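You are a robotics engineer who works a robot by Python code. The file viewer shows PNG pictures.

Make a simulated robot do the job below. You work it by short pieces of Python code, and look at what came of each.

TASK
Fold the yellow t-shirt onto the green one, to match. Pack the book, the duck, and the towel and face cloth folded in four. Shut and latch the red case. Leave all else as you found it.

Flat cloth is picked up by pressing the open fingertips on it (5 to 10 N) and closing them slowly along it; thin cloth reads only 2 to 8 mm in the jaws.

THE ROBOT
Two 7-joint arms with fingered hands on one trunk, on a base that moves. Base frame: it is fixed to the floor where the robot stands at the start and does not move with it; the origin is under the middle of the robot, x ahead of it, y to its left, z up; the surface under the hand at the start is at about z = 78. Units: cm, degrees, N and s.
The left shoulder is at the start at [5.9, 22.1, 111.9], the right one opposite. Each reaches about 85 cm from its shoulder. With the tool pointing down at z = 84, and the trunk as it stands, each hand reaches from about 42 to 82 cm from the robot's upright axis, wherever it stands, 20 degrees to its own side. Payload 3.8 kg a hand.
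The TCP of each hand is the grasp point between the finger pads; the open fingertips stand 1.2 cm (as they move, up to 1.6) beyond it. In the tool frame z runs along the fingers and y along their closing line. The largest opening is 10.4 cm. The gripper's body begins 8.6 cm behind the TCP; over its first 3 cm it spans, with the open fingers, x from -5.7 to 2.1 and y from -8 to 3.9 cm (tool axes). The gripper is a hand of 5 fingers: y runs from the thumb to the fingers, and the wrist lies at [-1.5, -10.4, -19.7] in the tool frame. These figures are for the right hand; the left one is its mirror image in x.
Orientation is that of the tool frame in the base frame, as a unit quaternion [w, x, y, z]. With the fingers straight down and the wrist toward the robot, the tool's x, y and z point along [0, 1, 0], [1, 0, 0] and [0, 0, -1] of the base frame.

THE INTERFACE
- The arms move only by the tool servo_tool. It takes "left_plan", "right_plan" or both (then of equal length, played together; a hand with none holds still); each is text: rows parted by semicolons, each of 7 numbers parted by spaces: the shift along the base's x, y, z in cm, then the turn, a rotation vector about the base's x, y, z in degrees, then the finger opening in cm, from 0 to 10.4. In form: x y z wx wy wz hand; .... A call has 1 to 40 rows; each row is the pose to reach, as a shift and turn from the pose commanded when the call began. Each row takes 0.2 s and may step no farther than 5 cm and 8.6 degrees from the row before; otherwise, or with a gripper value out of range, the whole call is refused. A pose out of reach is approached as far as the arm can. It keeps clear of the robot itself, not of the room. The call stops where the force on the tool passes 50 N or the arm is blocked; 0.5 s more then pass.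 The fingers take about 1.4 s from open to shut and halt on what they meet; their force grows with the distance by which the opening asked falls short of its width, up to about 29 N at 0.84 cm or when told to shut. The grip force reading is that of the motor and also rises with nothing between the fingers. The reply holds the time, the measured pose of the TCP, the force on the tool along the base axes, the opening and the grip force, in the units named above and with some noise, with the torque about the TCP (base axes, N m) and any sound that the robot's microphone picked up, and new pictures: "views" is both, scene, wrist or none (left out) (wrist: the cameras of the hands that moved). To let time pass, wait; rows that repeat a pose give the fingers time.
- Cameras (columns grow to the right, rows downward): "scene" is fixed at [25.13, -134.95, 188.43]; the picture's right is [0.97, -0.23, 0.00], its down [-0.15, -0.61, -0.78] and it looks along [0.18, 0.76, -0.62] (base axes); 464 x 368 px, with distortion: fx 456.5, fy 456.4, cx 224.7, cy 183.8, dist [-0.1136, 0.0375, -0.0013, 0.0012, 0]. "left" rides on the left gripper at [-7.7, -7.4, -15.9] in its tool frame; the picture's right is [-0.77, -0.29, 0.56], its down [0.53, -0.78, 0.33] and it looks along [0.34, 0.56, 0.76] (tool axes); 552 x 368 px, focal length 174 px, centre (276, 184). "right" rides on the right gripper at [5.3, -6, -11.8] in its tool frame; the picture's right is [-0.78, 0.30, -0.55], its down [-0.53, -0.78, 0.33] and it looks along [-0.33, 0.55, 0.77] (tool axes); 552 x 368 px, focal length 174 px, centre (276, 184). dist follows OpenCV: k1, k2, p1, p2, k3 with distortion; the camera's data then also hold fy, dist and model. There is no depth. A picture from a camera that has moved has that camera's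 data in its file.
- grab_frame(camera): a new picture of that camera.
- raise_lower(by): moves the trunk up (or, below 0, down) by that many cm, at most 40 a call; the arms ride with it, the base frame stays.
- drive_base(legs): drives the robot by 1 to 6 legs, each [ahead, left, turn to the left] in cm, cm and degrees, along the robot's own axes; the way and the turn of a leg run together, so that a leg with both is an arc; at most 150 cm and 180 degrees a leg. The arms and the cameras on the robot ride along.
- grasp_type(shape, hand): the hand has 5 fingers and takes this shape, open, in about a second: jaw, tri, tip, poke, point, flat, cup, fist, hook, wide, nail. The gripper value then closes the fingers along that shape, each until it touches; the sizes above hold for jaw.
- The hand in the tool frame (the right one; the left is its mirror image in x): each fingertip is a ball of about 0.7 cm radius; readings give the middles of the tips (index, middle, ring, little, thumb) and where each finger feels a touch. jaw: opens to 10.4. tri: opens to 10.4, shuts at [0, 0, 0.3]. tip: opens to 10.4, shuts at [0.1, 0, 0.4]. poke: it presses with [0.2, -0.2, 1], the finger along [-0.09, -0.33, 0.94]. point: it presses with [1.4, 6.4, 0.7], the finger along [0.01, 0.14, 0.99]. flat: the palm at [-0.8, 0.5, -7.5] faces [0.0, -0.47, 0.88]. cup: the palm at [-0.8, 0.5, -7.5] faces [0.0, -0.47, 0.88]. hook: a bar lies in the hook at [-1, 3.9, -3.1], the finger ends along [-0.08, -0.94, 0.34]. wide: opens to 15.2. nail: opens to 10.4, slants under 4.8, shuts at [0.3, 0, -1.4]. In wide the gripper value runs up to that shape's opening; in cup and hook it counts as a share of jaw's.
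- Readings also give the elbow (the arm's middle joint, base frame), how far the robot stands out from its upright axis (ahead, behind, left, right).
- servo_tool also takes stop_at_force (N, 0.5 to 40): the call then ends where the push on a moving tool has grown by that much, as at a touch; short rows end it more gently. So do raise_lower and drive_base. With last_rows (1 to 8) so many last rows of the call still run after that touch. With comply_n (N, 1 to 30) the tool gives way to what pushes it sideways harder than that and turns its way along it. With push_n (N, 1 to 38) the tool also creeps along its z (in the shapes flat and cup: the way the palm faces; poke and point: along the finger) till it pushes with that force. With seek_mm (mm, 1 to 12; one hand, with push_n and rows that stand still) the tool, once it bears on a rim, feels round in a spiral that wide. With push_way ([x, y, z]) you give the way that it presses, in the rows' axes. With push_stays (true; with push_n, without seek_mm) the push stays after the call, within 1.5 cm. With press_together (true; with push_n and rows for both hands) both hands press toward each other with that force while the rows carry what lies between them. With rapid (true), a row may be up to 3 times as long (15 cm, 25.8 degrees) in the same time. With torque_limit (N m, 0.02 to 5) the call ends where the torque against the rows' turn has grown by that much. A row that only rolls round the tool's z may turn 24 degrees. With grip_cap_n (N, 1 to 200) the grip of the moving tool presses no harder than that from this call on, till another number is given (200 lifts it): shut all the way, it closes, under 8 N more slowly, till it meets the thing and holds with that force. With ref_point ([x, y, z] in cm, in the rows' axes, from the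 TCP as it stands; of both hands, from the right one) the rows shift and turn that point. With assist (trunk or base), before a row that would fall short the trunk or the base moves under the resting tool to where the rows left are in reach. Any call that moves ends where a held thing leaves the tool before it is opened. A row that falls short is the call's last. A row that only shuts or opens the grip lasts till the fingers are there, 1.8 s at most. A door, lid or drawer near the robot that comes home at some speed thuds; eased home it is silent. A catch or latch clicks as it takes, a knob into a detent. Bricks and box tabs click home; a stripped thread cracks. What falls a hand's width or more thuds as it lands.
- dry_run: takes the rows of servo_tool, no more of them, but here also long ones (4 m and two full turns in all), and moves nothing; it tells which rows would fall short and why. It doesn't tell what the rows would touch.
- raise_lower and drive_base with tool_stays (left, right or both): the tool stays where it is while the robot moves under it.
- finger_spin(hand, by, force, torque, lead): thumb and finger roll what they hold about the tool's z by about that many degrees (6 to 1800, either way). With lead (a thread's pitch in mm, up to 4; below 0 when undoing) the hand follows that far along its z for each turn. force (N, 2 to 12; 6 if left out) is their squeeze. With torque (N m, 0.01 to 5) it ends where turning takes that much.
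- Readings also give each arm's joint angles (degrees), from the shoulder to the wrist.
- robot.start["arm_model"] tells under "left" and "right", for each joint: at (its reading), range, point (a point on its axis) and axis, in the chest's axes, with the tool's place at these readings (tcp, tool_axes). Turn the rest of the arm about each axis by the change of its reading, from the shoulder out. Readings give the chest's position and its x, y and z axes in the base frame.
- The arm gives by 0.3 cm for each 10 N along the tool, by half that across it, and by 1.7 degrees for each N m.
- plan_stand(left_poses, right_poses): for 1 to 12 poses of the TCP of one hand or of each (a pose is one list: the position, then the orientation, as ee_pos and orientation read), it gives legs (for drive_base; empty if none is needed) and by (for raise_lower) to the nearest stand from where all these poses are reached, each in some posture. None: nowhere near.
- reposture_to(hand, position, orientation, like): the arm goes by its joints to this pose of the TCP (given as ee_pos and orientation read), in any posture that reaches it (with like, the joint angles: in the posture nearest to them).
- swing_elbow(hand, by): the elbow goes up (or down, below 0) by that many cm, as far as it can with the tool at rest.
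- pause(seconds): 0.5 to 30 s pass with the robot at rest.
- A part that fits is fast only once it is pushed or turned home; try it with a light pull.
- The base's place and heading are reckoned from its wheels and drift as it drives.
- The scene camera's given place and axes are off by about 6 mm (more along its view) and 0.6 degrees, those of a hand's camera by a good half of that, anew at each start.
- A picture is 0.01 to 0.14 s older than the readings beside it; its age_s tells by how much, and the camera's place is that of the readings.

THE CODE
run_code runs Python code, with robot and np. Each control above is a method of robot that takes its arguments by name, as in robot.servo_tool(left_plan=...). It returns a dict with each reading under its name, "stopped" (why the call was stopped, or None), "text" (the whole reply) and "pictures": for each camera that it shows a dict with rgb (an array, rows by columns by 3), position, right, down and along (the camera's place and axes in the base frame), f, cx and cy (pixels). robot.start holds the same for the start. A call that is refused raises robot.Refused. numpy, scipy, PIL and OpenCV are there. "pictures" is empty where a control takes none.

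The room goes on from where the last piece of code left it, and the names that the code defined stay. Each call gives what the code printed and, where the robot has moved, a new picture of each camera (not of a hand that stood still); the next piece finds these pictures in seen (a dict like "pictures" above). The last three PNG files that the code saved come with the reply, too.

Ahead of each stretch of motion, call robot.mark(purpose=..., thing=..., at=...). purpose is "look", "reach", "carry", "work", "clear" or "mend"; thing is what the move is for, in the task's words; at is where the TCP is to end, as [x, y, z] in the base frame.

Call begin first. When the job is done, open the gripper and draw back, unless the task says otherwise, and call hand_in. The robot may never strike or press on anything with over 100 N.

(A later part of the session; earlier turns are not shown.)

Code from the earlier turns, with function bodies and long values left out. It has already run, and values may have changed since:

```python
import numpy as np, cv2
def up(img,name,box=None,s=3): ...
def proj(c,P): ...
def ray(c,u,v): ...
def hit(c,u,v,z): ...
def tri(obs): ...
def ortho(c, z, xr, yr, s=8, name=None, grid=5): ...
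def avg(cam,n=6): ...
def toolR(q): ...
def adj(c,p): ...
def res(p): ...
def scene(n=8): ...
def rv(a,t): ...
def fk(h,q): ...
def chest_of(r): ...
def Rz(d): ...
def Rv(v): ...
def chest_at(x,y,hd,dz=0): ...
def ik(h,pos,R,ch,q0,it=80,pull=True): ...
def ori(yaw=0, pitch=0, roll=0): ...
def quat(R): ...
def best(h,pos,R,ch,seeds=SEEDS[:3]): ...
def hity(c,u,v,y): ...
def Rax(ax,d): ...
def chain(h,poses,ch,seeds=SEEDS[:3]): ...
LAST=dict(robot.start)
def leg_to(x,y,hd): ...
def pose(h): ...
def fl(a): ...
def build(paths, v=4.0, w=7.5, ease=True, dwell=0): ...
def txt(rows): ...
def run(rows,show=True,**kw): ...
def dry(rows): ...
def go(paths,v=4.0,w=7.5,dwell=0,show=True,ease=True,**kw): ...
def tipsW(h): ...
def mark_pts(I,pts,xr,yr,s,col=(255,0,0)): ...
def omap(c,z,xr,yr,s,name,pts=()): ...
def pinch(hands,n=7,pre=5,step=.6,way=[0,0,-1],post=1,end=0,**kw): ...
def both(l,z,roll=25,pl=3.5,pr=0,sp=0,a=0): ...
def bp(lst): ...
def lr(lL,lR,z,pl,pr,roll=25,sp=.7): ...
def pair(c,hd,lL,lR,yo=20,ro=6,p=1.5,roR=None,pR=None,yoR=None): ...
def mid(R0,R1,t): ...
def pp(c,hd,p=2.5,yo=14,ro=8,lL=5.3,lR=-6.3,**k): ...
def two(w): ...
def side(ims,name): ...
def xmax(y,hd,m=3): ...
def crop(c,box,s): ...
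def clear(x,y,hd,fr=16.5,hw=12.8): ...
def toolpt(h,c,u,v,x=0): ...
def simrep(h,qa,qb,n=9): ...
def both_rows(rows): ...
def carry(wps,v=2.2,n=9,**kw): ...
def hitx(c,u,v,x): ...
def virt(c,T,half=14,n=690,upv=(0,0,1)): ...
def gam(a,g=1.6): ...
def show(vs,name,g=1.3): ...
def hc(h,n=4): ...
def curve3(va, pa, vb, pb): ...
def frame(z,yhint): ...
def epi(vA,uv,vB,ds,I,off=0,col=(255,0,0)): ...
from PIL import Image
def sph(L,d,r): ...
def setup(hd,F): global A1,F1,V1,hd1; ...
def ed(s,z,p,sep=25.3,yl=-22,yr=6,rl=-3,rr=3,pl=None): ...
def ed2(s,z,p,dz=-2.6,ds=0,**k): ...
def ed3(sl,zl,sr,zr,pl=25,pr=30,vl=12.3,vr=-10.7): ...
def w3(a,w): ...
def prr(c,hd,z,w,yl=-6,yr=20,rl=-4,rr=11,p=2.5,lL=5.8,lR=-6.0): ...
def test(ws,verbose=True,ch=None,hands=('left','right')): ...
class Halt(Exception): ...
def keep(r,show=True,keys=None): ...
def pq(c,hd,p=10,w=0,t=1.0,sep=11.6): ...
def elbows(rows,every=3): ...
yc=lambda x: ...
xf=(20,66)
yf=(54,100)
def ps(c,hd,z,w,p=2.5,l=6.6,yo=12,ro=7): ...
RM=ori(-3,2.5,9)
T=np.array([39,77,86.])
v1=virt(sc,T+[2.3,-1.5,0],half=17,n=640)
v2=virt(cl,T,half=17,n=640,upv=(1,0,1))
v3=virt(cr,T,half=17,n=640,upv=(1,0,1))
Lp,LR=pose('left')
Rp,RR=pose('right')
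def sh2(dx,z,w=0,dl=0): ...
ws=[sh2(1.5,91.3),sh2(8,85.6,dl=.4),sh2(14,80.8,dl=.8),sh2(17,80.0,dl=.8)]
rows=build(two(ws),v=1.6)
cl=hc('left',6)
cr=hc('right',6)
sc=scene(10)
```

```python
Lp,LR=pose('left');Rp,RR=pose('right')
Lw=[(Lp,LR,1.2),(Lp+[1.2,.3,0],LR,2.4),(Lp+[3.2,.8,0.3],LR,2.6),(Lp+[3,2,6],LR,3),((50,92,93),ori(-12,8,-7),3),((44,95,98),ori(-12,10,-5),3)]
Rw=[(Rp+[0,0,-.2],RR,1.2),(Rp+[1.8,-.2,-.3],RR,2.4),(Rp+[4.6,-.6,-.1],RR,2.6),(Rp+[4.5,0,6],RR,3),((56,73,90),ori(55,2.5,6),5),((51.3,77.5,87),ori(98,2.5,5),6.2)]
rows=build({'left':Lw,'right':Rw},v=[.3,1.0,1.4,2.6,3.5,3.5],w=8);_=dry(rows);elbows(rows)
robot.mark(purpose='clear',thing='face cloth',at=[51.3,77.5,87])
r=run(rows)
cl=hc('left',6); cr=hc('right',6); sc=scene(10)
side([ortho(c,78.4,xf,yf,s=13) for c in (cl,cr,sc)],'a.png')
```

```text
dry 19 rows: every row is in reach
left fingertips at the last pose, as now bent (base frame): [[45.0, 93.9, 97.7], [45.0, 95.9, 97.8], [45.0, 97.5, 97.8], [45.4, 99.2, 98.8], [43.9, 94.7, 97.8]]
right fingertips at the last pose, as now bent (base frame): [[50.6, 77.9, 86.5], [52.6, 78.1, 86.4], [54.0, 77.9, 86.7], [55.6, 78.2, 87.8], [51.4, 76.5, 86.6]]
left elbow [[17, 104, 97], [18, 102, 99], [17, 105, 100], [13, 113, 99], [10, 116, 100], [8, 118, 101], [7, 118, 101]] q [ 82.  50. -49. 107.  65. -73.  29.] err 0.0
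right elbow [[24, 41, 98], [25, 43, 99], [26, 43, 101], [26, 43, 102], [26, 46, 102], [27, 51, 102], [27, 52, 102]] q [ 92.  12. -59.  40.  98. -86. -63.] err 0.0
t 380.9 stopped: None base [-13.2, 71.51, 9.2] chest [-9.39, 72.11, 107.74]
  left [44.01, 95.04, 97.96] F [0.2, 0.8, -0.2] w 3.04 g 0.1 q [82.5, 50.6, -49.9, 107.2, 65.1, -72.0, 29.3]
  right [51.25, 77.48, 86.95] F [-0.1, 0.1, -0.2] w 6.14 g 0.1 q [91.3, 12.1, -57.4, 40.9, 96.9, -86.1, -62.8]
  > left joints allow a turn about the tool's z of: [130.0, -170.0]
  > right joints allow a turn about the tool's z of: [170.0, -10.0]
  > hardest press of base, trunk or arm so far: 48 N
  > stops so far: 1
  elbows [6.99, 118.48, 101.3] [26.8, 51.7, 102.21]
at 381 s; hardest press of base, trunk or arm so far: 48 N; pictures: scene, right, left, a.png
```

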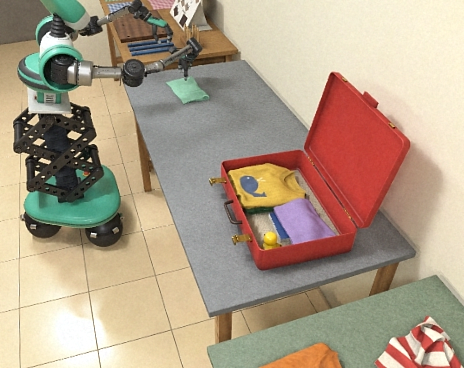

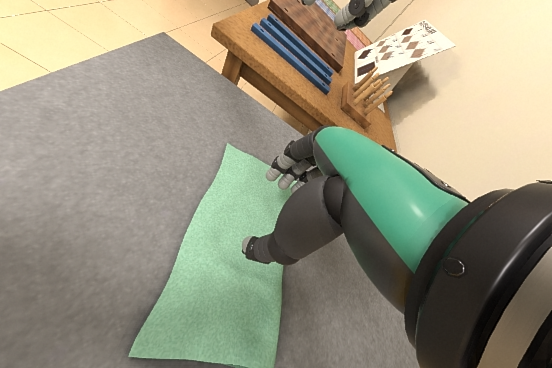

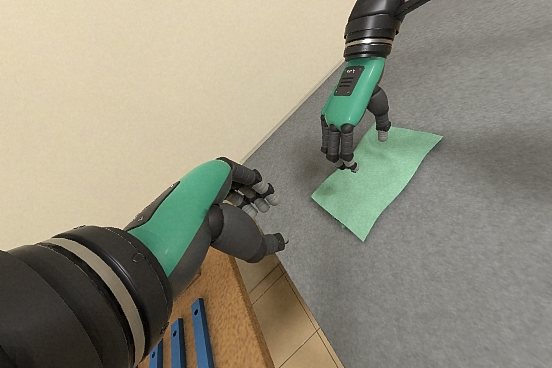

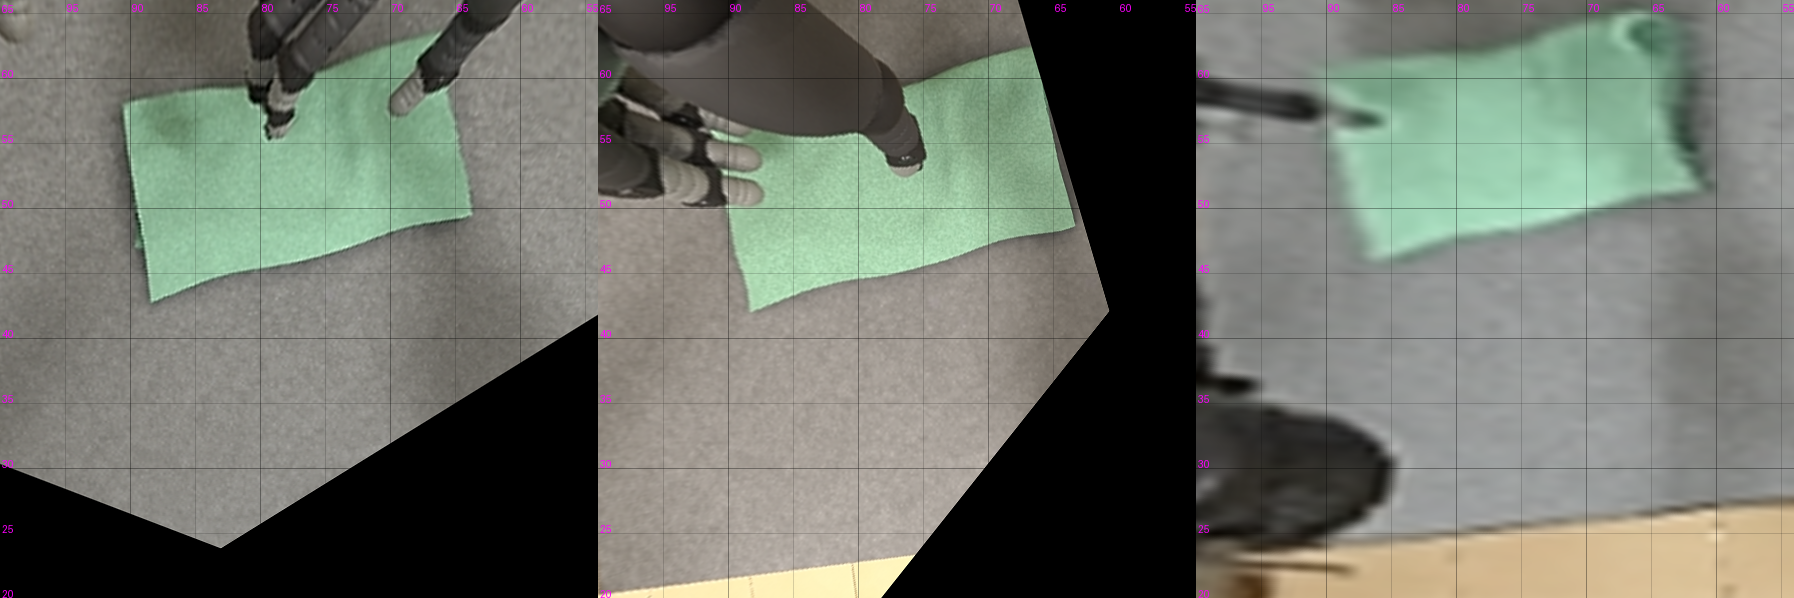

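```python
cl=hc('left',12); cr=hc('right',12); sc=scene(24)
show([virt(sc,(57.5,65,79),half=10,n=640),virt(cl,(51,89.5,78.3),half=10,n=640),virt(cr,(54,65,78.5),half=9,n=640,upv=(0,1,0))],'a.png',g=1.0)
```

```text
at 381 s; hardest press of base, trunk or arm so far: 48 N; pictures: a.png
```

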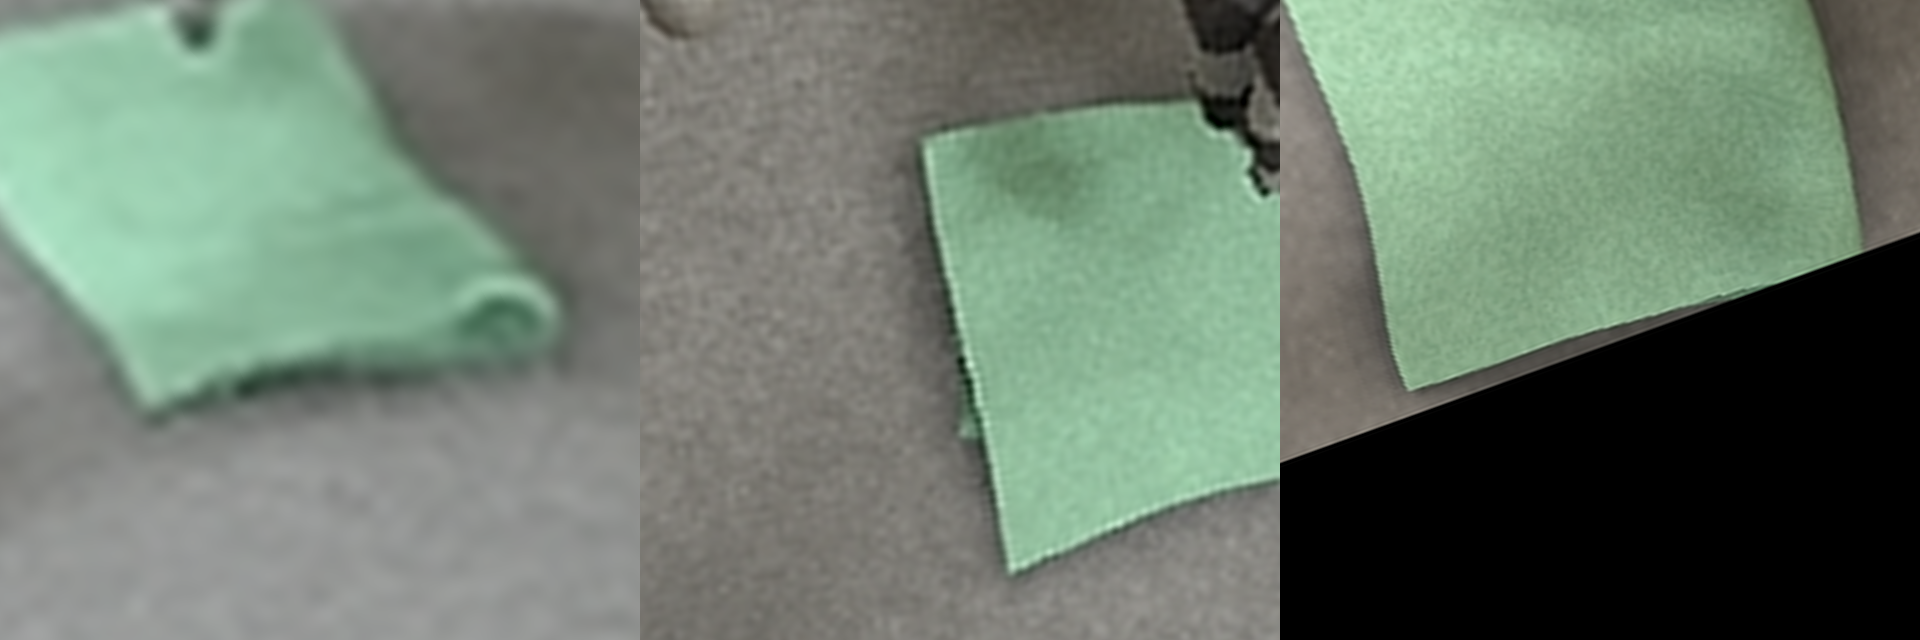

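```python
RP=ori(103,1.2,-15)
tgt_i=np.array([44.2,86.0]);tgt_t=np.array([46.9,75.5])
ti=np.array([0.6,5.3,0.3]);tt=np.array([0,-5.4,0.25])
c=(np.r_[tgt_i,0]-RP@ti+np.r_[tgt_t,0]-RP@tt)/2;c[2]=80.4;print(c,c+RP@ti,c+RP@tt)
rows=build({'right':[(c+[1.5,-.5,3],mid(pose('right')[1],RP,.75),9.3),(c,RP,9.3)]},v=2.4);_=dry(rows);elbows(rows)
robot.mark(purpose='mend',thing='face cloth',at=fl(c+[3.2,.8,-1.4]))
r=run(rows)
cl=hc('left',8); cr=hc('right',8)
xg=(36,66);yg=(60,94)
ims=[ortho(c_,78.2,xg,yg,s=22) for c_ in (cl,cr)]
for I in ims: mark_pts(I,tipsW('right'),xg,yg,22)
side(ims,'a.png');print(tipsW('right').round(2))
```

```text
[45.75337183 80.84087792 80.4       ] [44.07025013 85.90008348 80.06602326] [47.02974987 75.59991652 80.04548244]
dry 5 rows: every row is in reach
right fingertips at the last pose, as now bent (base frame): [[44.5, 84.5, 79.9], [46.1, 84.8, 80.3], [47.5, 85.3, 81.2], [48.6, 85.6, 82.7], [46.7, 77.1, 80.0]]
right elbow [[25, 46, 97], [24, 44, 95]] q [ 76.  27. -62.  82.  84. -64. -55.] err 0.0
t 382.3 stopped: None base [-13.2, 71.51, 9.2] chest [-9.37, 72.11, 107.7]
  left [44.05, 95.04, 97.96] F [0.1, 0.7, -0.2] w 3.04 g 0.1 q [82.6, 50.5, -49.9, 107.1, 65.1, -72.0, 29.3]
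  right [45.81, 80.89, 80.38] F [-0.2, 0.7, -0.2] w 9.43 g 0.0 q [76.8, 27.1, -63.3, 81.9, 84.2, -63.4, -54.8]
  > right joints allow a turn about the tool's z of: [170.0, -120.0]
  > hardest press of base, trunk or arm so far: 48 N
  > stops so far: 1
  elbows [7.08, 118.51, 101.3] [24.19, 43.9, 95.7]
[[44.18 85.93 79.93]
 [45.76 86.42 80.35]
 [47.25 86.73 81.22]
 [48.34 86.59 83.11]
 [47.11 75.46 79.93]]
at 382 s; hardest press of base, trunk or arm so far: 48 N; pictures: scene, right, a.png
```

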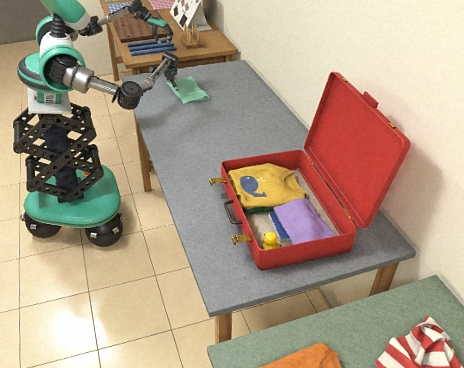

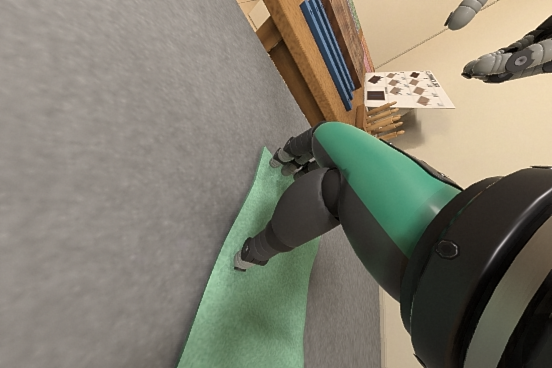

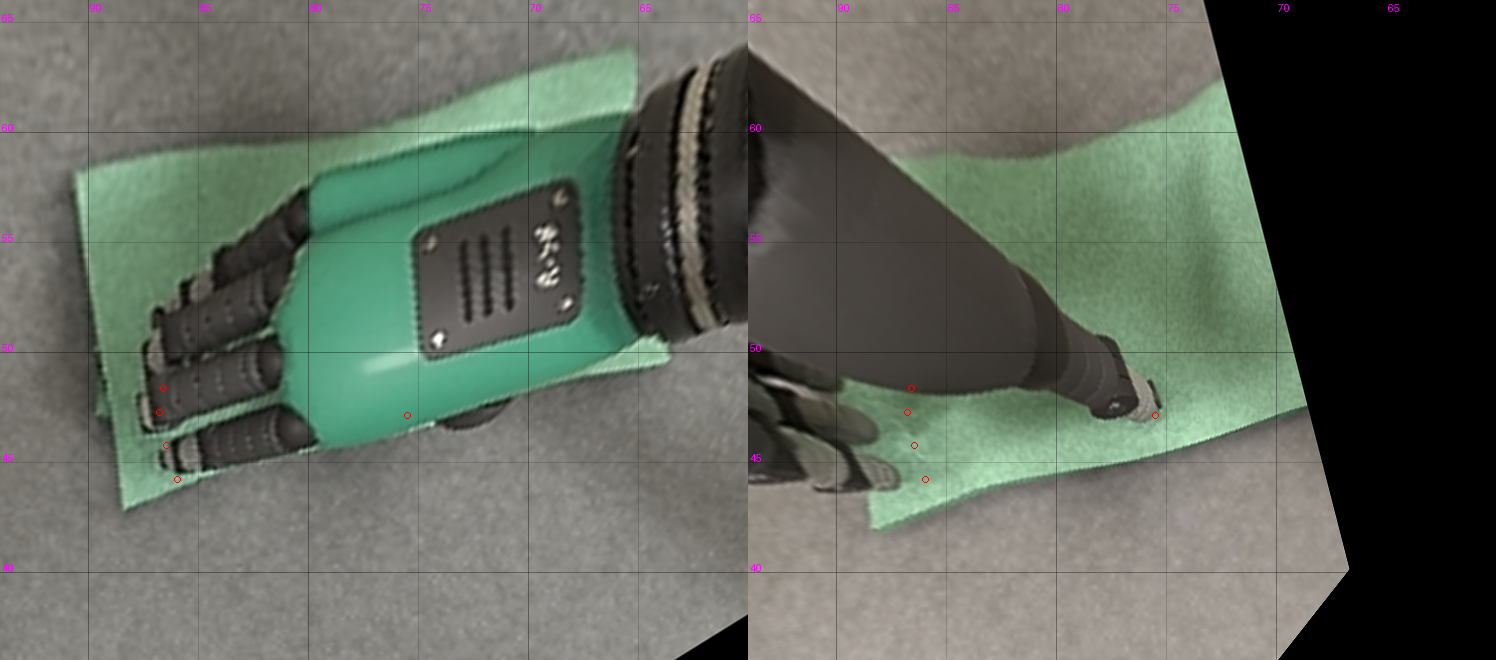

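```python
Rp,RR=pose('right')
r=go({'right':[(Rp+[-.35,0,-.9],Rz(-1.3)@RR,9.3)]},v=.8,ease=False,show=False)
dv=Rz(12)@np.array([3.0,0,0])
rows=[[0,0,0,0,0,0,9.3]]*3+[list(dv*t)+[0,0,-4.2*t,9.3] for t in np.linspace(0,1,8)[1:]]
r=run({'right':np.array(rows)},push_n=3,push_way=[0,0,-1])
cl=hc('left',8); cr=hc('right',8); sc=scene(16)
ims=[ortho(c_,78.2,xg,yg,s=18) for c_ in (cl,cr)]
ims.append(Image.fromarray(virt(sc,(55,75,79),half=15,n=540)['rgb']))
side(ims,'a.png');print(tipsW('right').round(2))
```

```text
t 385.4 stopped: None base [-13.2, 71.51, 9.2] chest [-9.43, 72.11, 107.7]
  left [44.0, 95.03, 97.96] F [0.1, 0.8, -0.2] w 3.04 g 0.0 q [82.6, 50.5, -49.9, 107.1, 65.1, -72.0, 29.3]
  right [48.29, 81.49, 79.09] F [-1.9, 0.3, 2.9] w 9.45 g 0.0 q [77.0, 23.9, -63.7, 75.9, 81.0, -60.8, -52.5]
  > right joints allow a turn about the tool's z of: [180.0, -60.0]
  > hardest press of base, trunk or arm so far: 48 N
  > stops so far: 1
  elbows [7.1, 118.41, 101.3] [24.48, 45.59, 95.51]
[[47.21 86.8  78.72]
 [48.76 87.   79.05]
 [50.27 87.17 79.92]
 [51.3  87.12 81.77]
 [49.09 76.22 78.71]]
at 385 s; hardest press of base, trunk or arm so far: 48 N; pictures: scene, right, a.png
```

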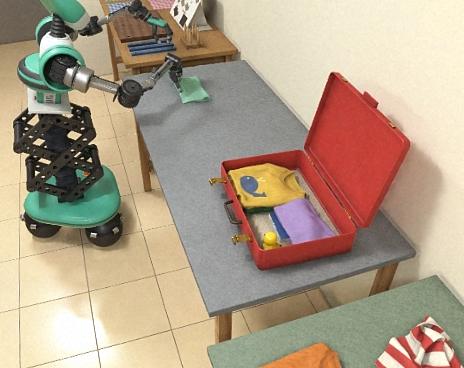

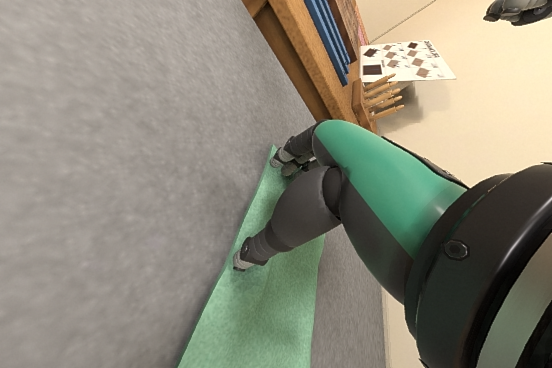

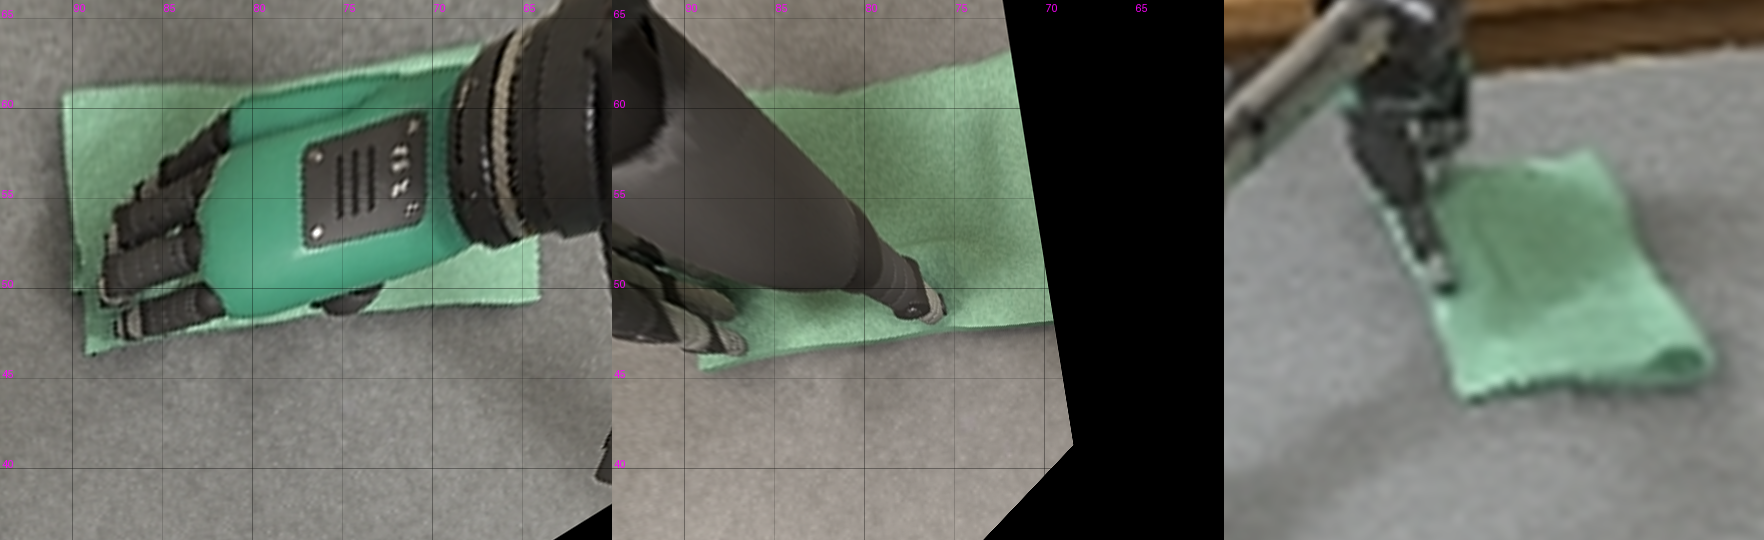

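```python
Rp,RR=pose('right')
RQ=ori(96.5,3.5,5)
robot.mark(purpose='reach',thing='face cloth',at=[55,76.8,79.3])
r=go({'right':[(Rp+[0,0,1.6],RR,9.0),(Rp+[-1,0,4],RQ,6.0)]},v=1.8,show=False)
b=LAST['robot x, y, heading'];p=pose('right')[0]
r=keep(robot.drive_base(legs=[leg_to(b[0]+55-p[0],b[1]+76.8-p[1],b[2])]))
cl=hc('left',8); cr=hc('right',8); sc=scene(12)
xg=(40,70);yg=(60,94)
ims=[ortho(c_,78.4,xg,yg,s=18) for c_ in (cl,cr)]
for I in ims: mark_pts(I,[pose('right')[0]],xg,yg,18)
ims.append(Image.fromarray(virt(sc,(57,75,79),half=15,n=540)['rgb']))
side(ims,'a.png');print(tipsW('right').round(2))
```

```text
t 388.3 stopped: None base [-5.39, 66.87, 9.1] chest [-1.83, 67.38, 107.73]
  left [51.6, 90.34, 98.03] F [-0.1, 1.0, -0.4] w 3.04 g 0.0 q [82.6, 50.5, -49.9, 107.1, 65.1, -72.0, 29.3]
  right [54.96, 76.8, 83.05] F [-0.5, 0.4, -0.1] w 5.87 g 0.2 q [83.5, 14.7, -58.6, 55.6, 94.8, -78.4, -53.9]
  > hardest press of base, trunk or arm so far: 48 N
  > stops so far: 1
  elbows [14.69, 113.71, 101.31] [33.61, 45.51, 98.32]
[[53.89 80.43 82.93]
 [55.65 80.66 82.83]
 [57.33 80.81 82.98]
 [58.86 81.22 84.14]
 [55.32 73.03 82.4 ]]
at 388 s; hardest press of base, trunk or arm so far: 48 N; pictures: scene, right, left, a.png
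```

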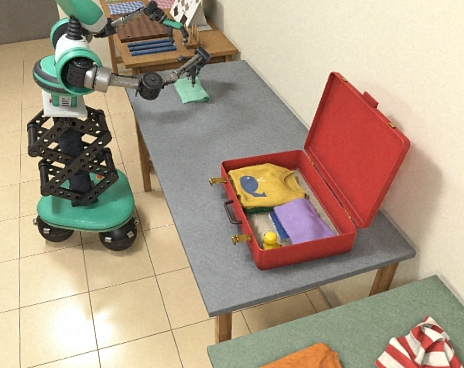

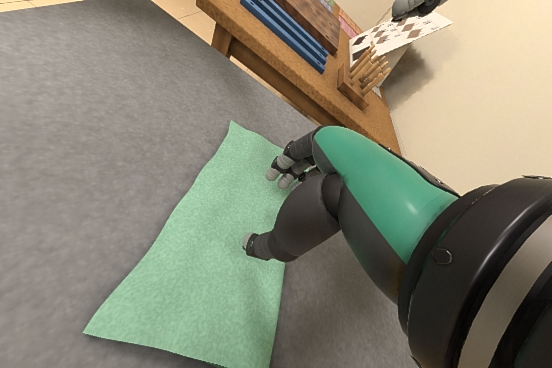

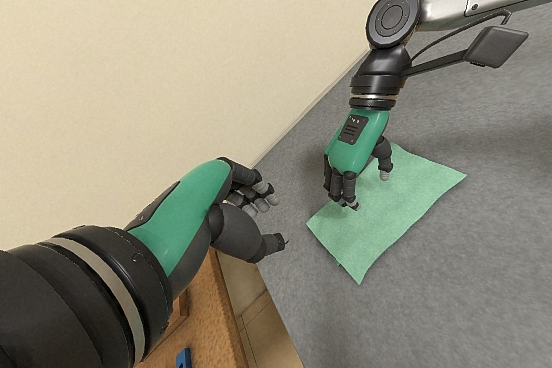

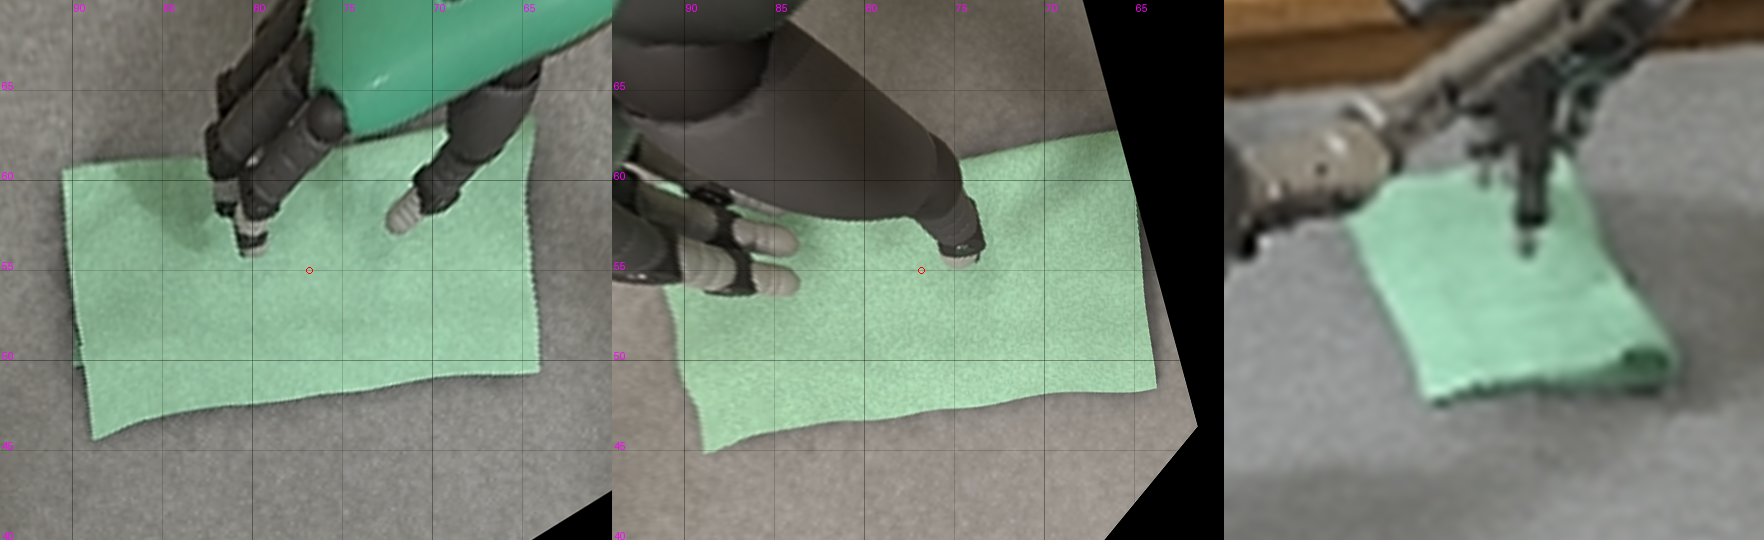

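```python
r=go({'right':[((55.0,76.9,80.0),ori(95,3,5),6.0)]},v=1.6,show=False)
r=pinch(['right'],n=8,pre=4)
cl=hc('left',8); cr=hc('right',8); sc=scene(12)
ims=[ortho(c_,78.4,xg,yg,s=18) for c_ in (cl,)]
for I in ims: mark_pts(I,[pose('right')[0]],xg,yg,18)
ims.append(Image.fromarray(virt(cr,pose('right')[0],half=6,n=540)['rgb']))
ims.append(Image.fromarray(virt(cl,pose('right')[0],half=6,n=540)['rgb']))
side(ims,'a.png');print(LAST['right_fingertips'])
```

```text
t 394.4 stopped: None base [-5.38, 66.87, 9.1] chest [-1.81, 67.32, 107.72]
  left [51.66, 90.26, 97.99] F [0.1, 0.9, -0.3] w 3.04 g 0.1 q [82.5, 50.5, -49.9, 107.1, 65.1, -72.0, 29.3]
  right [55.07, 77.02, 79.24] F [-1.5, 1.4, 9.2] w 1.1 g 28.8 q [80.2, 13.9, -59.0, 54.3, 92.7, -75.0, -55.3]
  > left_mean force: [0.21, 0.74, -0.2]
  > right_mean force: [-0.17, 1.43, 6.86]
  > right joints allow a turn about the tool's z of: [160.0, -20.0]
  > hardest press of base, trunk or arm so far: 48 N
  > stops so far: 1
  elbows [14.79, 113.71, 101.31] [33.1, 45.81, 96.69]
[[0.5, 1.52, 0.35], [-1.1, 1.36, 0.27], [-2.74, 1.09, 0.01], [-4.31, 1.09, -1.32], [0.17, -0.43, 0.03]]
at 395 s; hardest press of base, trunk or arm so far: 48 N; pictures: scene, right, a.png
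```

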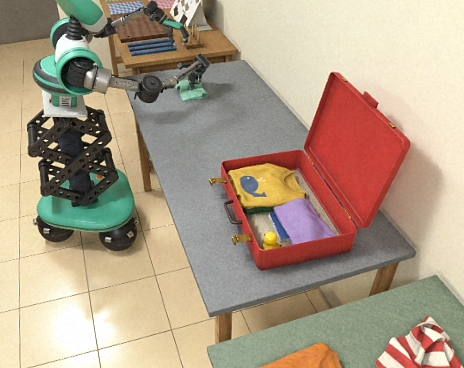

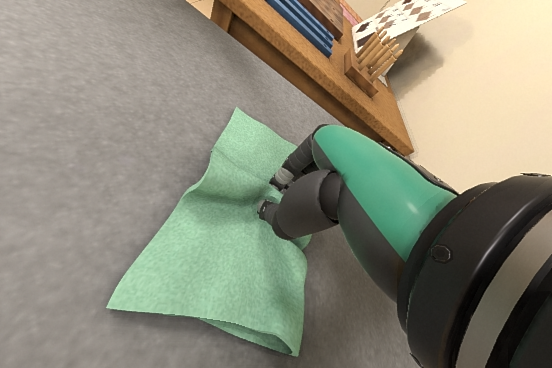

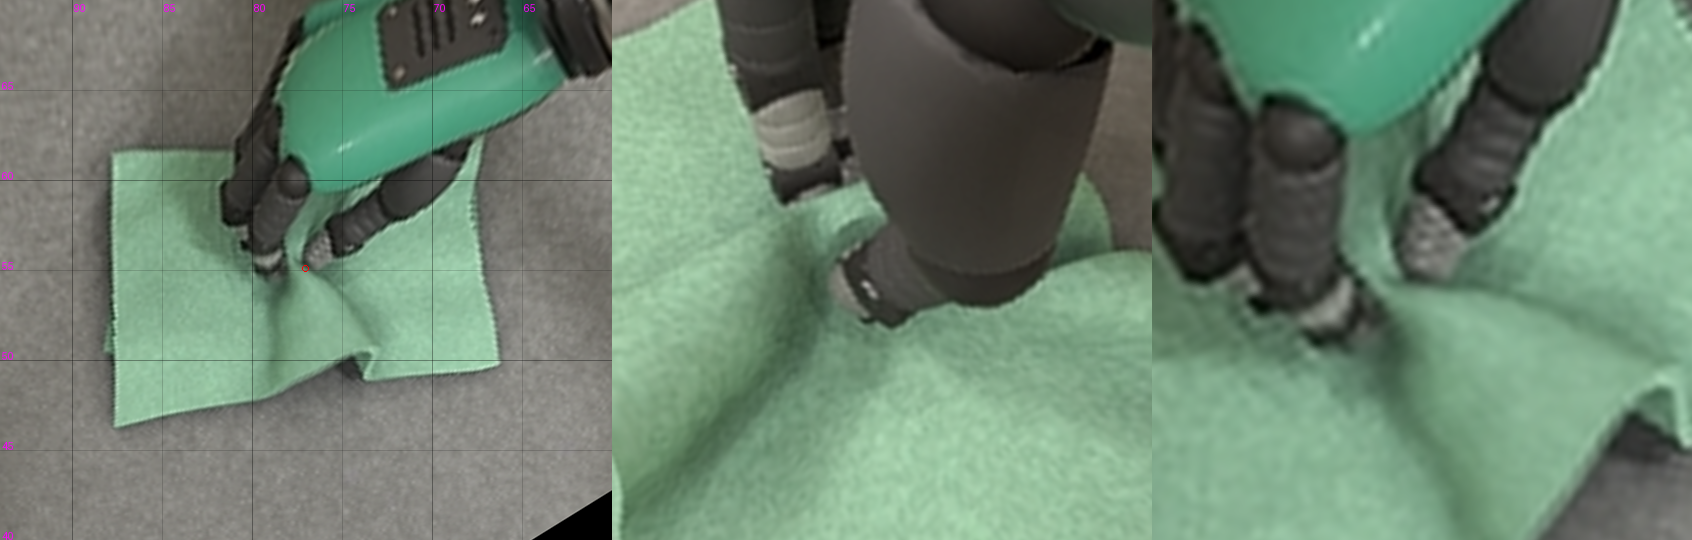

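```python
Rp,RR=pose('right')
robot.mark(purpose='work',thing='face cloth',at=[55,74,103.5])
r=go({'right':[(Rp+[0,0.3,12],RR,0),((55,74,103.5),ori(96,8,3),0)]},v=[1.6,2.4])
cl=hc('left',8); cr=hc('right',8); sc=scene(14)
T=pose('right')[0]-[0,0,6]
show([virt(sc,T+[2.3,-1.5,0],half=13,n=600),virt(cl,T,half=11,n=600),virt(cr,T,half=11,n=600)],'a.png',g=1.0)
```

```text
t 398.1 stopped: None base [-5.38, 66.87, 9.1] chest [-1.7, 67.31, 107.69]
  left [51.73, 90.27, 97.94] F [0.0, 0.7, -0.3] w 3.04 g 0.1 q [82.5, 50.5, -49.9, 107.1, 65.1, -71.9, 29.3]
  right [55.03, 73.83, 103.05] F [-0.3, 0.4, -0.7] w 0.6 g 28.6 q [98.7, 16.9, -49.0, 57.4, 99.1, -91.9, -43.9]
  > right joints allow a turn about the tool's z of: [170.0, -20.0]
  > hardest press of base, trunk or arm so far: 48 N
  > stops so far: 1
  elbows [14.71, 113.68, 101.3] [34.89, 44.3, 106.29]
at 399 s; hardest press of base, trunk or arm so far: 48 N; pictures: scene, right, a.png
```

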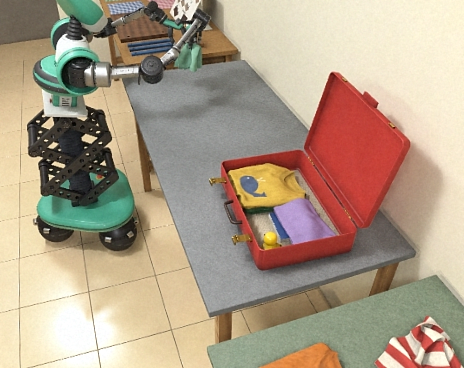

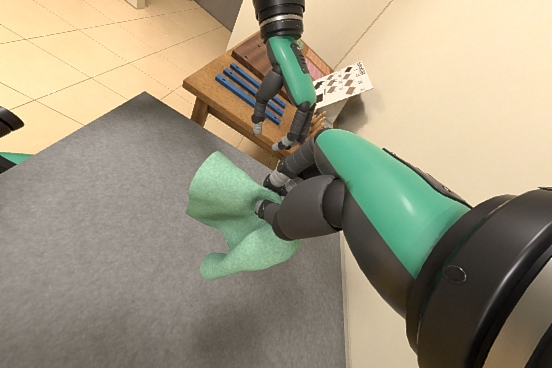

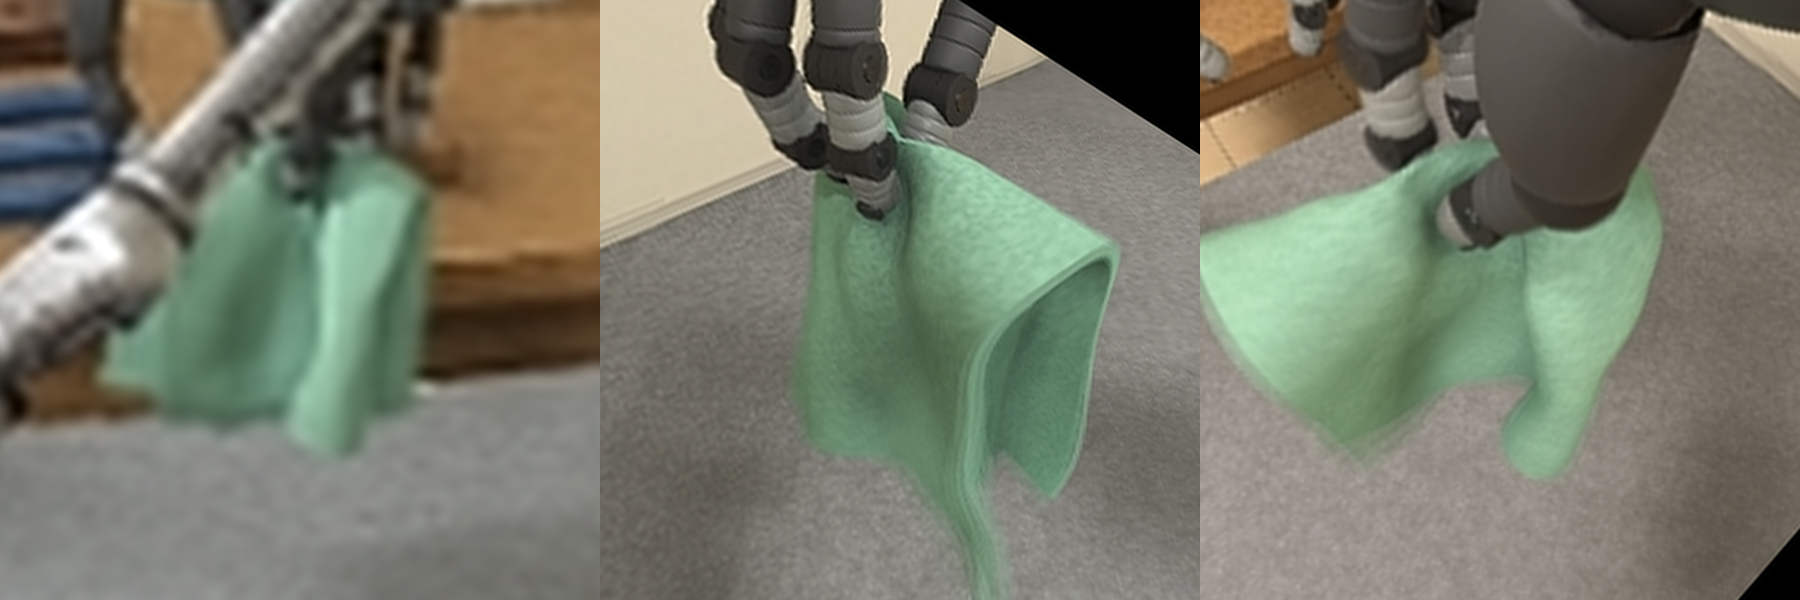

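```python
lg=leg_to(12.5,-23,3);print(lg)
robot.mark(purpose='carry',thing='face cloth',at=[78,-28.5,83.5])
r=keep(robot.drive_base(legs=[lg]))
sc=scene(10); cl=hc('left',6); cr=hc('right',6)
xr=(48,96);yr=(-52,4)
side([ortho(c,z,xr,yr,s=11) for c,z in ((cl,81.5),(cl,87.3),(cr,87.3))],'a.png')
```

```text
[8.31, -91.3, -6.1]
t 404.2 stopped: None base [11.51, -25.77, 2.9] chest [15.22, -25.97, 107.71]
  left [70.83, -9.01, 97.99] F [0.0, 0.4, -0.1] w 3.04 g 0.2 q [82.6, 50.5, -49.9, 107.1, 65.1, -72.0, 29.3]
  right [72.33, -25.74, 103.0] F [-1.0, 0.4, -0.5] w 0.16 g 29.3 q [98.6, 17.0, -49.0, 57.4, 99.2, -91.9, -44.0]
  > hardest press of base, trunk or arm so far: 48 N
  > stops so far: 1
  elbows [36.61, 18.51, 101.31] [49.01, -52.7, 106.2]
at 405 s; hardest press of base, trunk or arm so far: 48 N; pictures: scene, right, left, a.png
```

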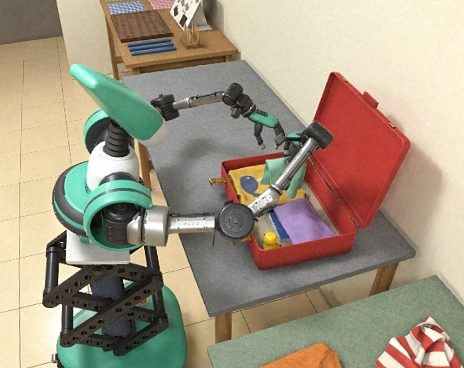

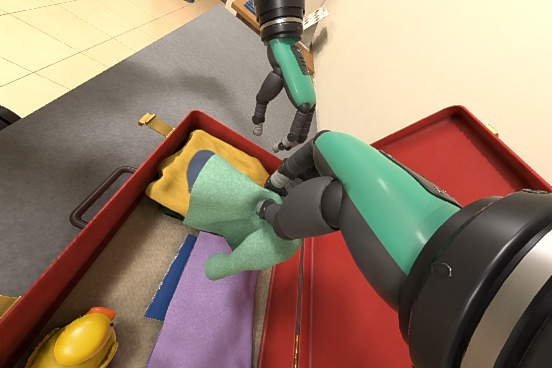

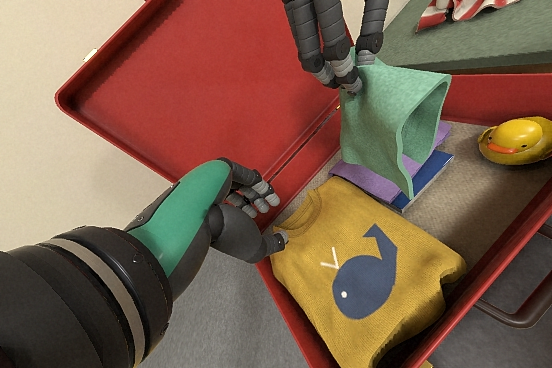

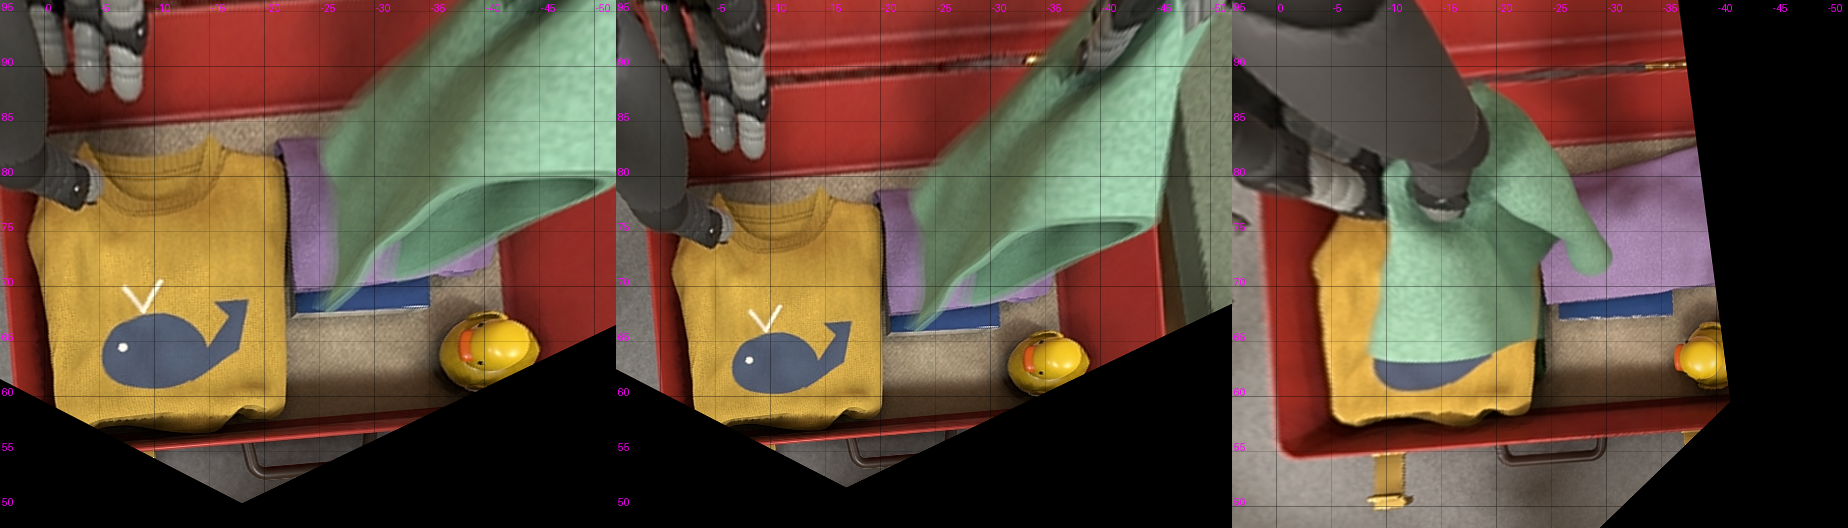

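```python
RL_=ori(94.3,5,3)
ws=[((77,-35.5,99.5),RL_,0),((78.4,-39.5,95),RL_,0),((78.3,-38.3,92.8),RL_,0),((77.9,-32.6,87.8),RL_,0),((77.5,-26.8,83.7),RL_,0)]
rows=build({'right':ws},v=[2.6,2,1.2,1.5,1.5]);_=dry(rows);elbows(rows)
r=run(rows)
sc=scene(12); cl=hc('left',6); cr=hc('right',6)
T=np.array([77,-32,82.5])
show([virt(sc,T,half=14,n=600),virt(cl,T,half=13,n=600),virt(cr,T,half=11,n=600,upv=(0,1,0))],'a.png',g=1.0)
```

```text
dry 21 rows: every row is in reach
right fingertips at the last pose, as now bent (base frame): [[76.7, -25.2, 83.3], [78.6, -25.7, 83.4], [80.1, -26.0, 83.6], [81.8, -25.8, 84.7], [77.2, -26.8, 83.6]]
right elbow [[49, -53, 108], [49, -52, 109], [49, -51, 108], [49, -52, 105], [49, -51, 104], [49, -49, 102], [49, -47, 102]] q [ 91.   6. -54.  27.  95. -85. -75.] err 0.0
t 410.9 stopped: None base [11.51, -25.72, 2.9] chest [15.14, -25.79, 107.73]
  left [70.77, -8.79, 97.93] F [0.1, 0.7, -0.3] w 3.04 g 0.0 q [82.4, 50.5, -50.0, 107.1, 65.1, -71.9, 29.3]
  right [77.47, -26.55, 84.01] F [-0.7, -2.1, 6.7] w 0.16 g 28.8 q [91.2, 5.9, -54.2, 27.5, 95.1, -85.3, -74.9]
  > right joints allow a turn about the tool's z of: [170.0, 0.0]
  > hardest press of base, trunk or arm so far: 48 N
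  > stops so far: 1
  elbows [36.61, 18.51, 101.31] [49.07, -46.9, 102.23]
at 411 s; hardest press of base, trunk or arm so far: 48 N; pictures: scene, right, a.png
```

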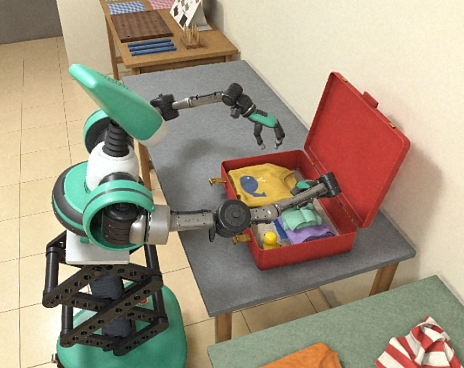

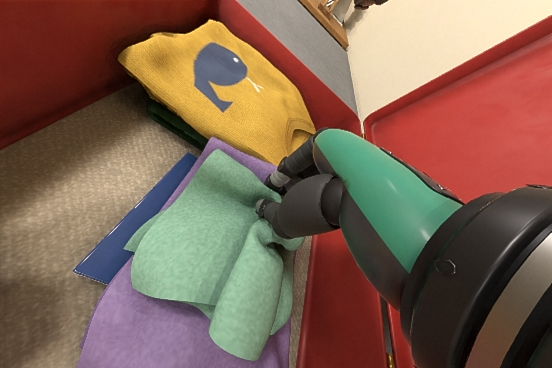

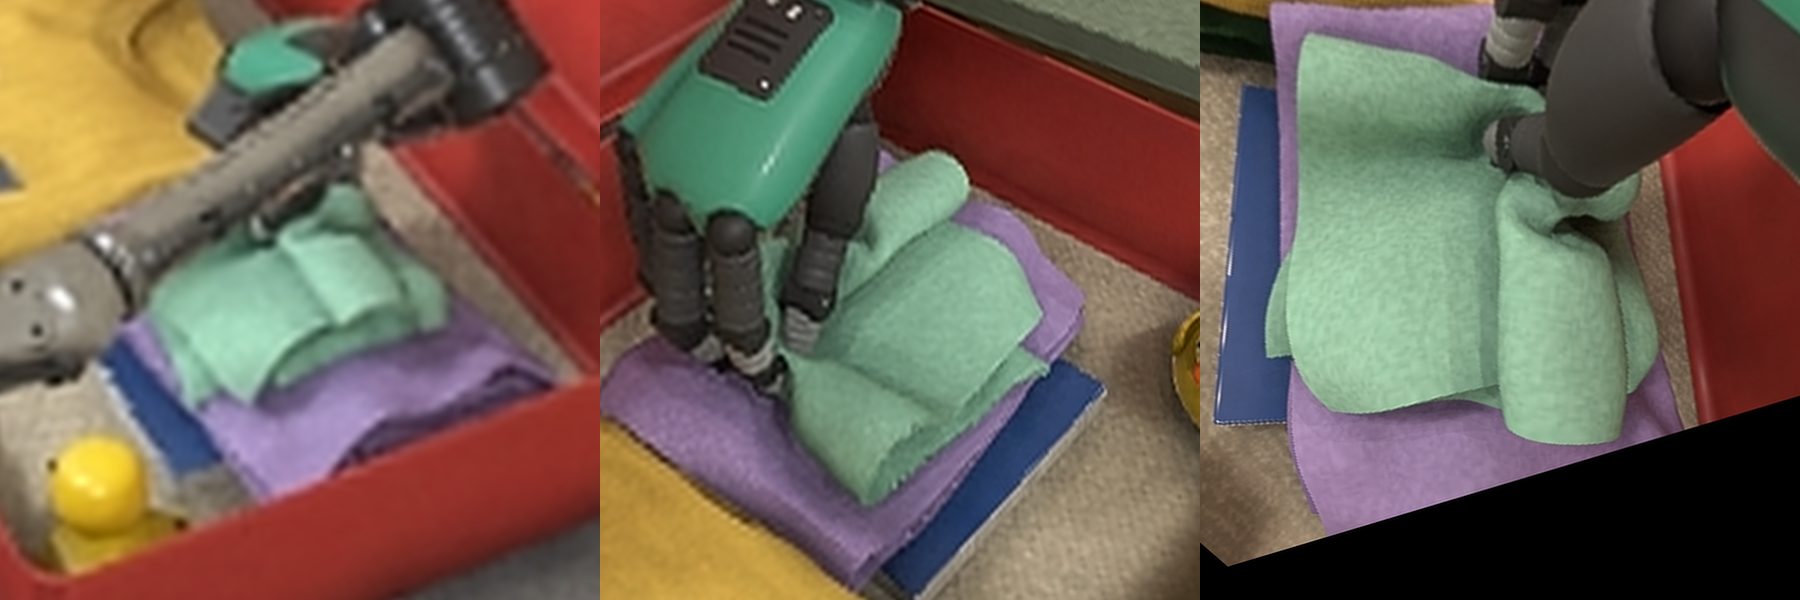

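```python
Rp,RR=pose('right')
robot.mark(purpose='clear',thing='face cloth',at=[75,-29,91])
r=go({'right':[(Rp+[0,0,.2],RR,1.3),(Rp+[0,.4,.4],RR,2.6),(Rp+[0,1.6,1.0],RR,2.8),(Rp+[-.3,1.8,4.5],RR,2.8),((75,-28,91),RR,2.8)]},v=[.2,.5,1,1.8,2.4])
sc=scene(12); cl=hc('left',8); cr=hc('right',8)
show([virt(sc,T,half=14,n=600),virt(cl,T,half=13,n=600),virt(cr,T,half=11,n=600,upv=(0,1,0))],'a.png',g=1.0)
```

```text
t 413.9 stopped: None base [11.51, -25.72, 2.9] chest [15.24, -25.73, 107.73]
  left [70.84, -8.72, 97.92] F [0.2, 0.6, -0.1] w 3.04 g 0.1 q [82.5, 50.5, -49.9, 107.1, 65.1, -71.9, 29.3]
  right [75.01, -28.08, 90.69] F [-0.5, 0.5, -0.5] w 2.67 g 0.2 q [89.8, 15.9, -50.8, 49.5, 95.1, -90.0, -61.0]
  > right joints allow a turn about the tool's z of: [180.0, -10.0]
  > hardest press of base, trunk or arm so far: 48 N
  > stops so far: 1
  elbows [36.61, 18.51, 101.31] [48.71, -52.09, 101.8]
at 414 s; hardest press of base, trunk or arm so far: 48 N; pictures: scene, right, a.png
```

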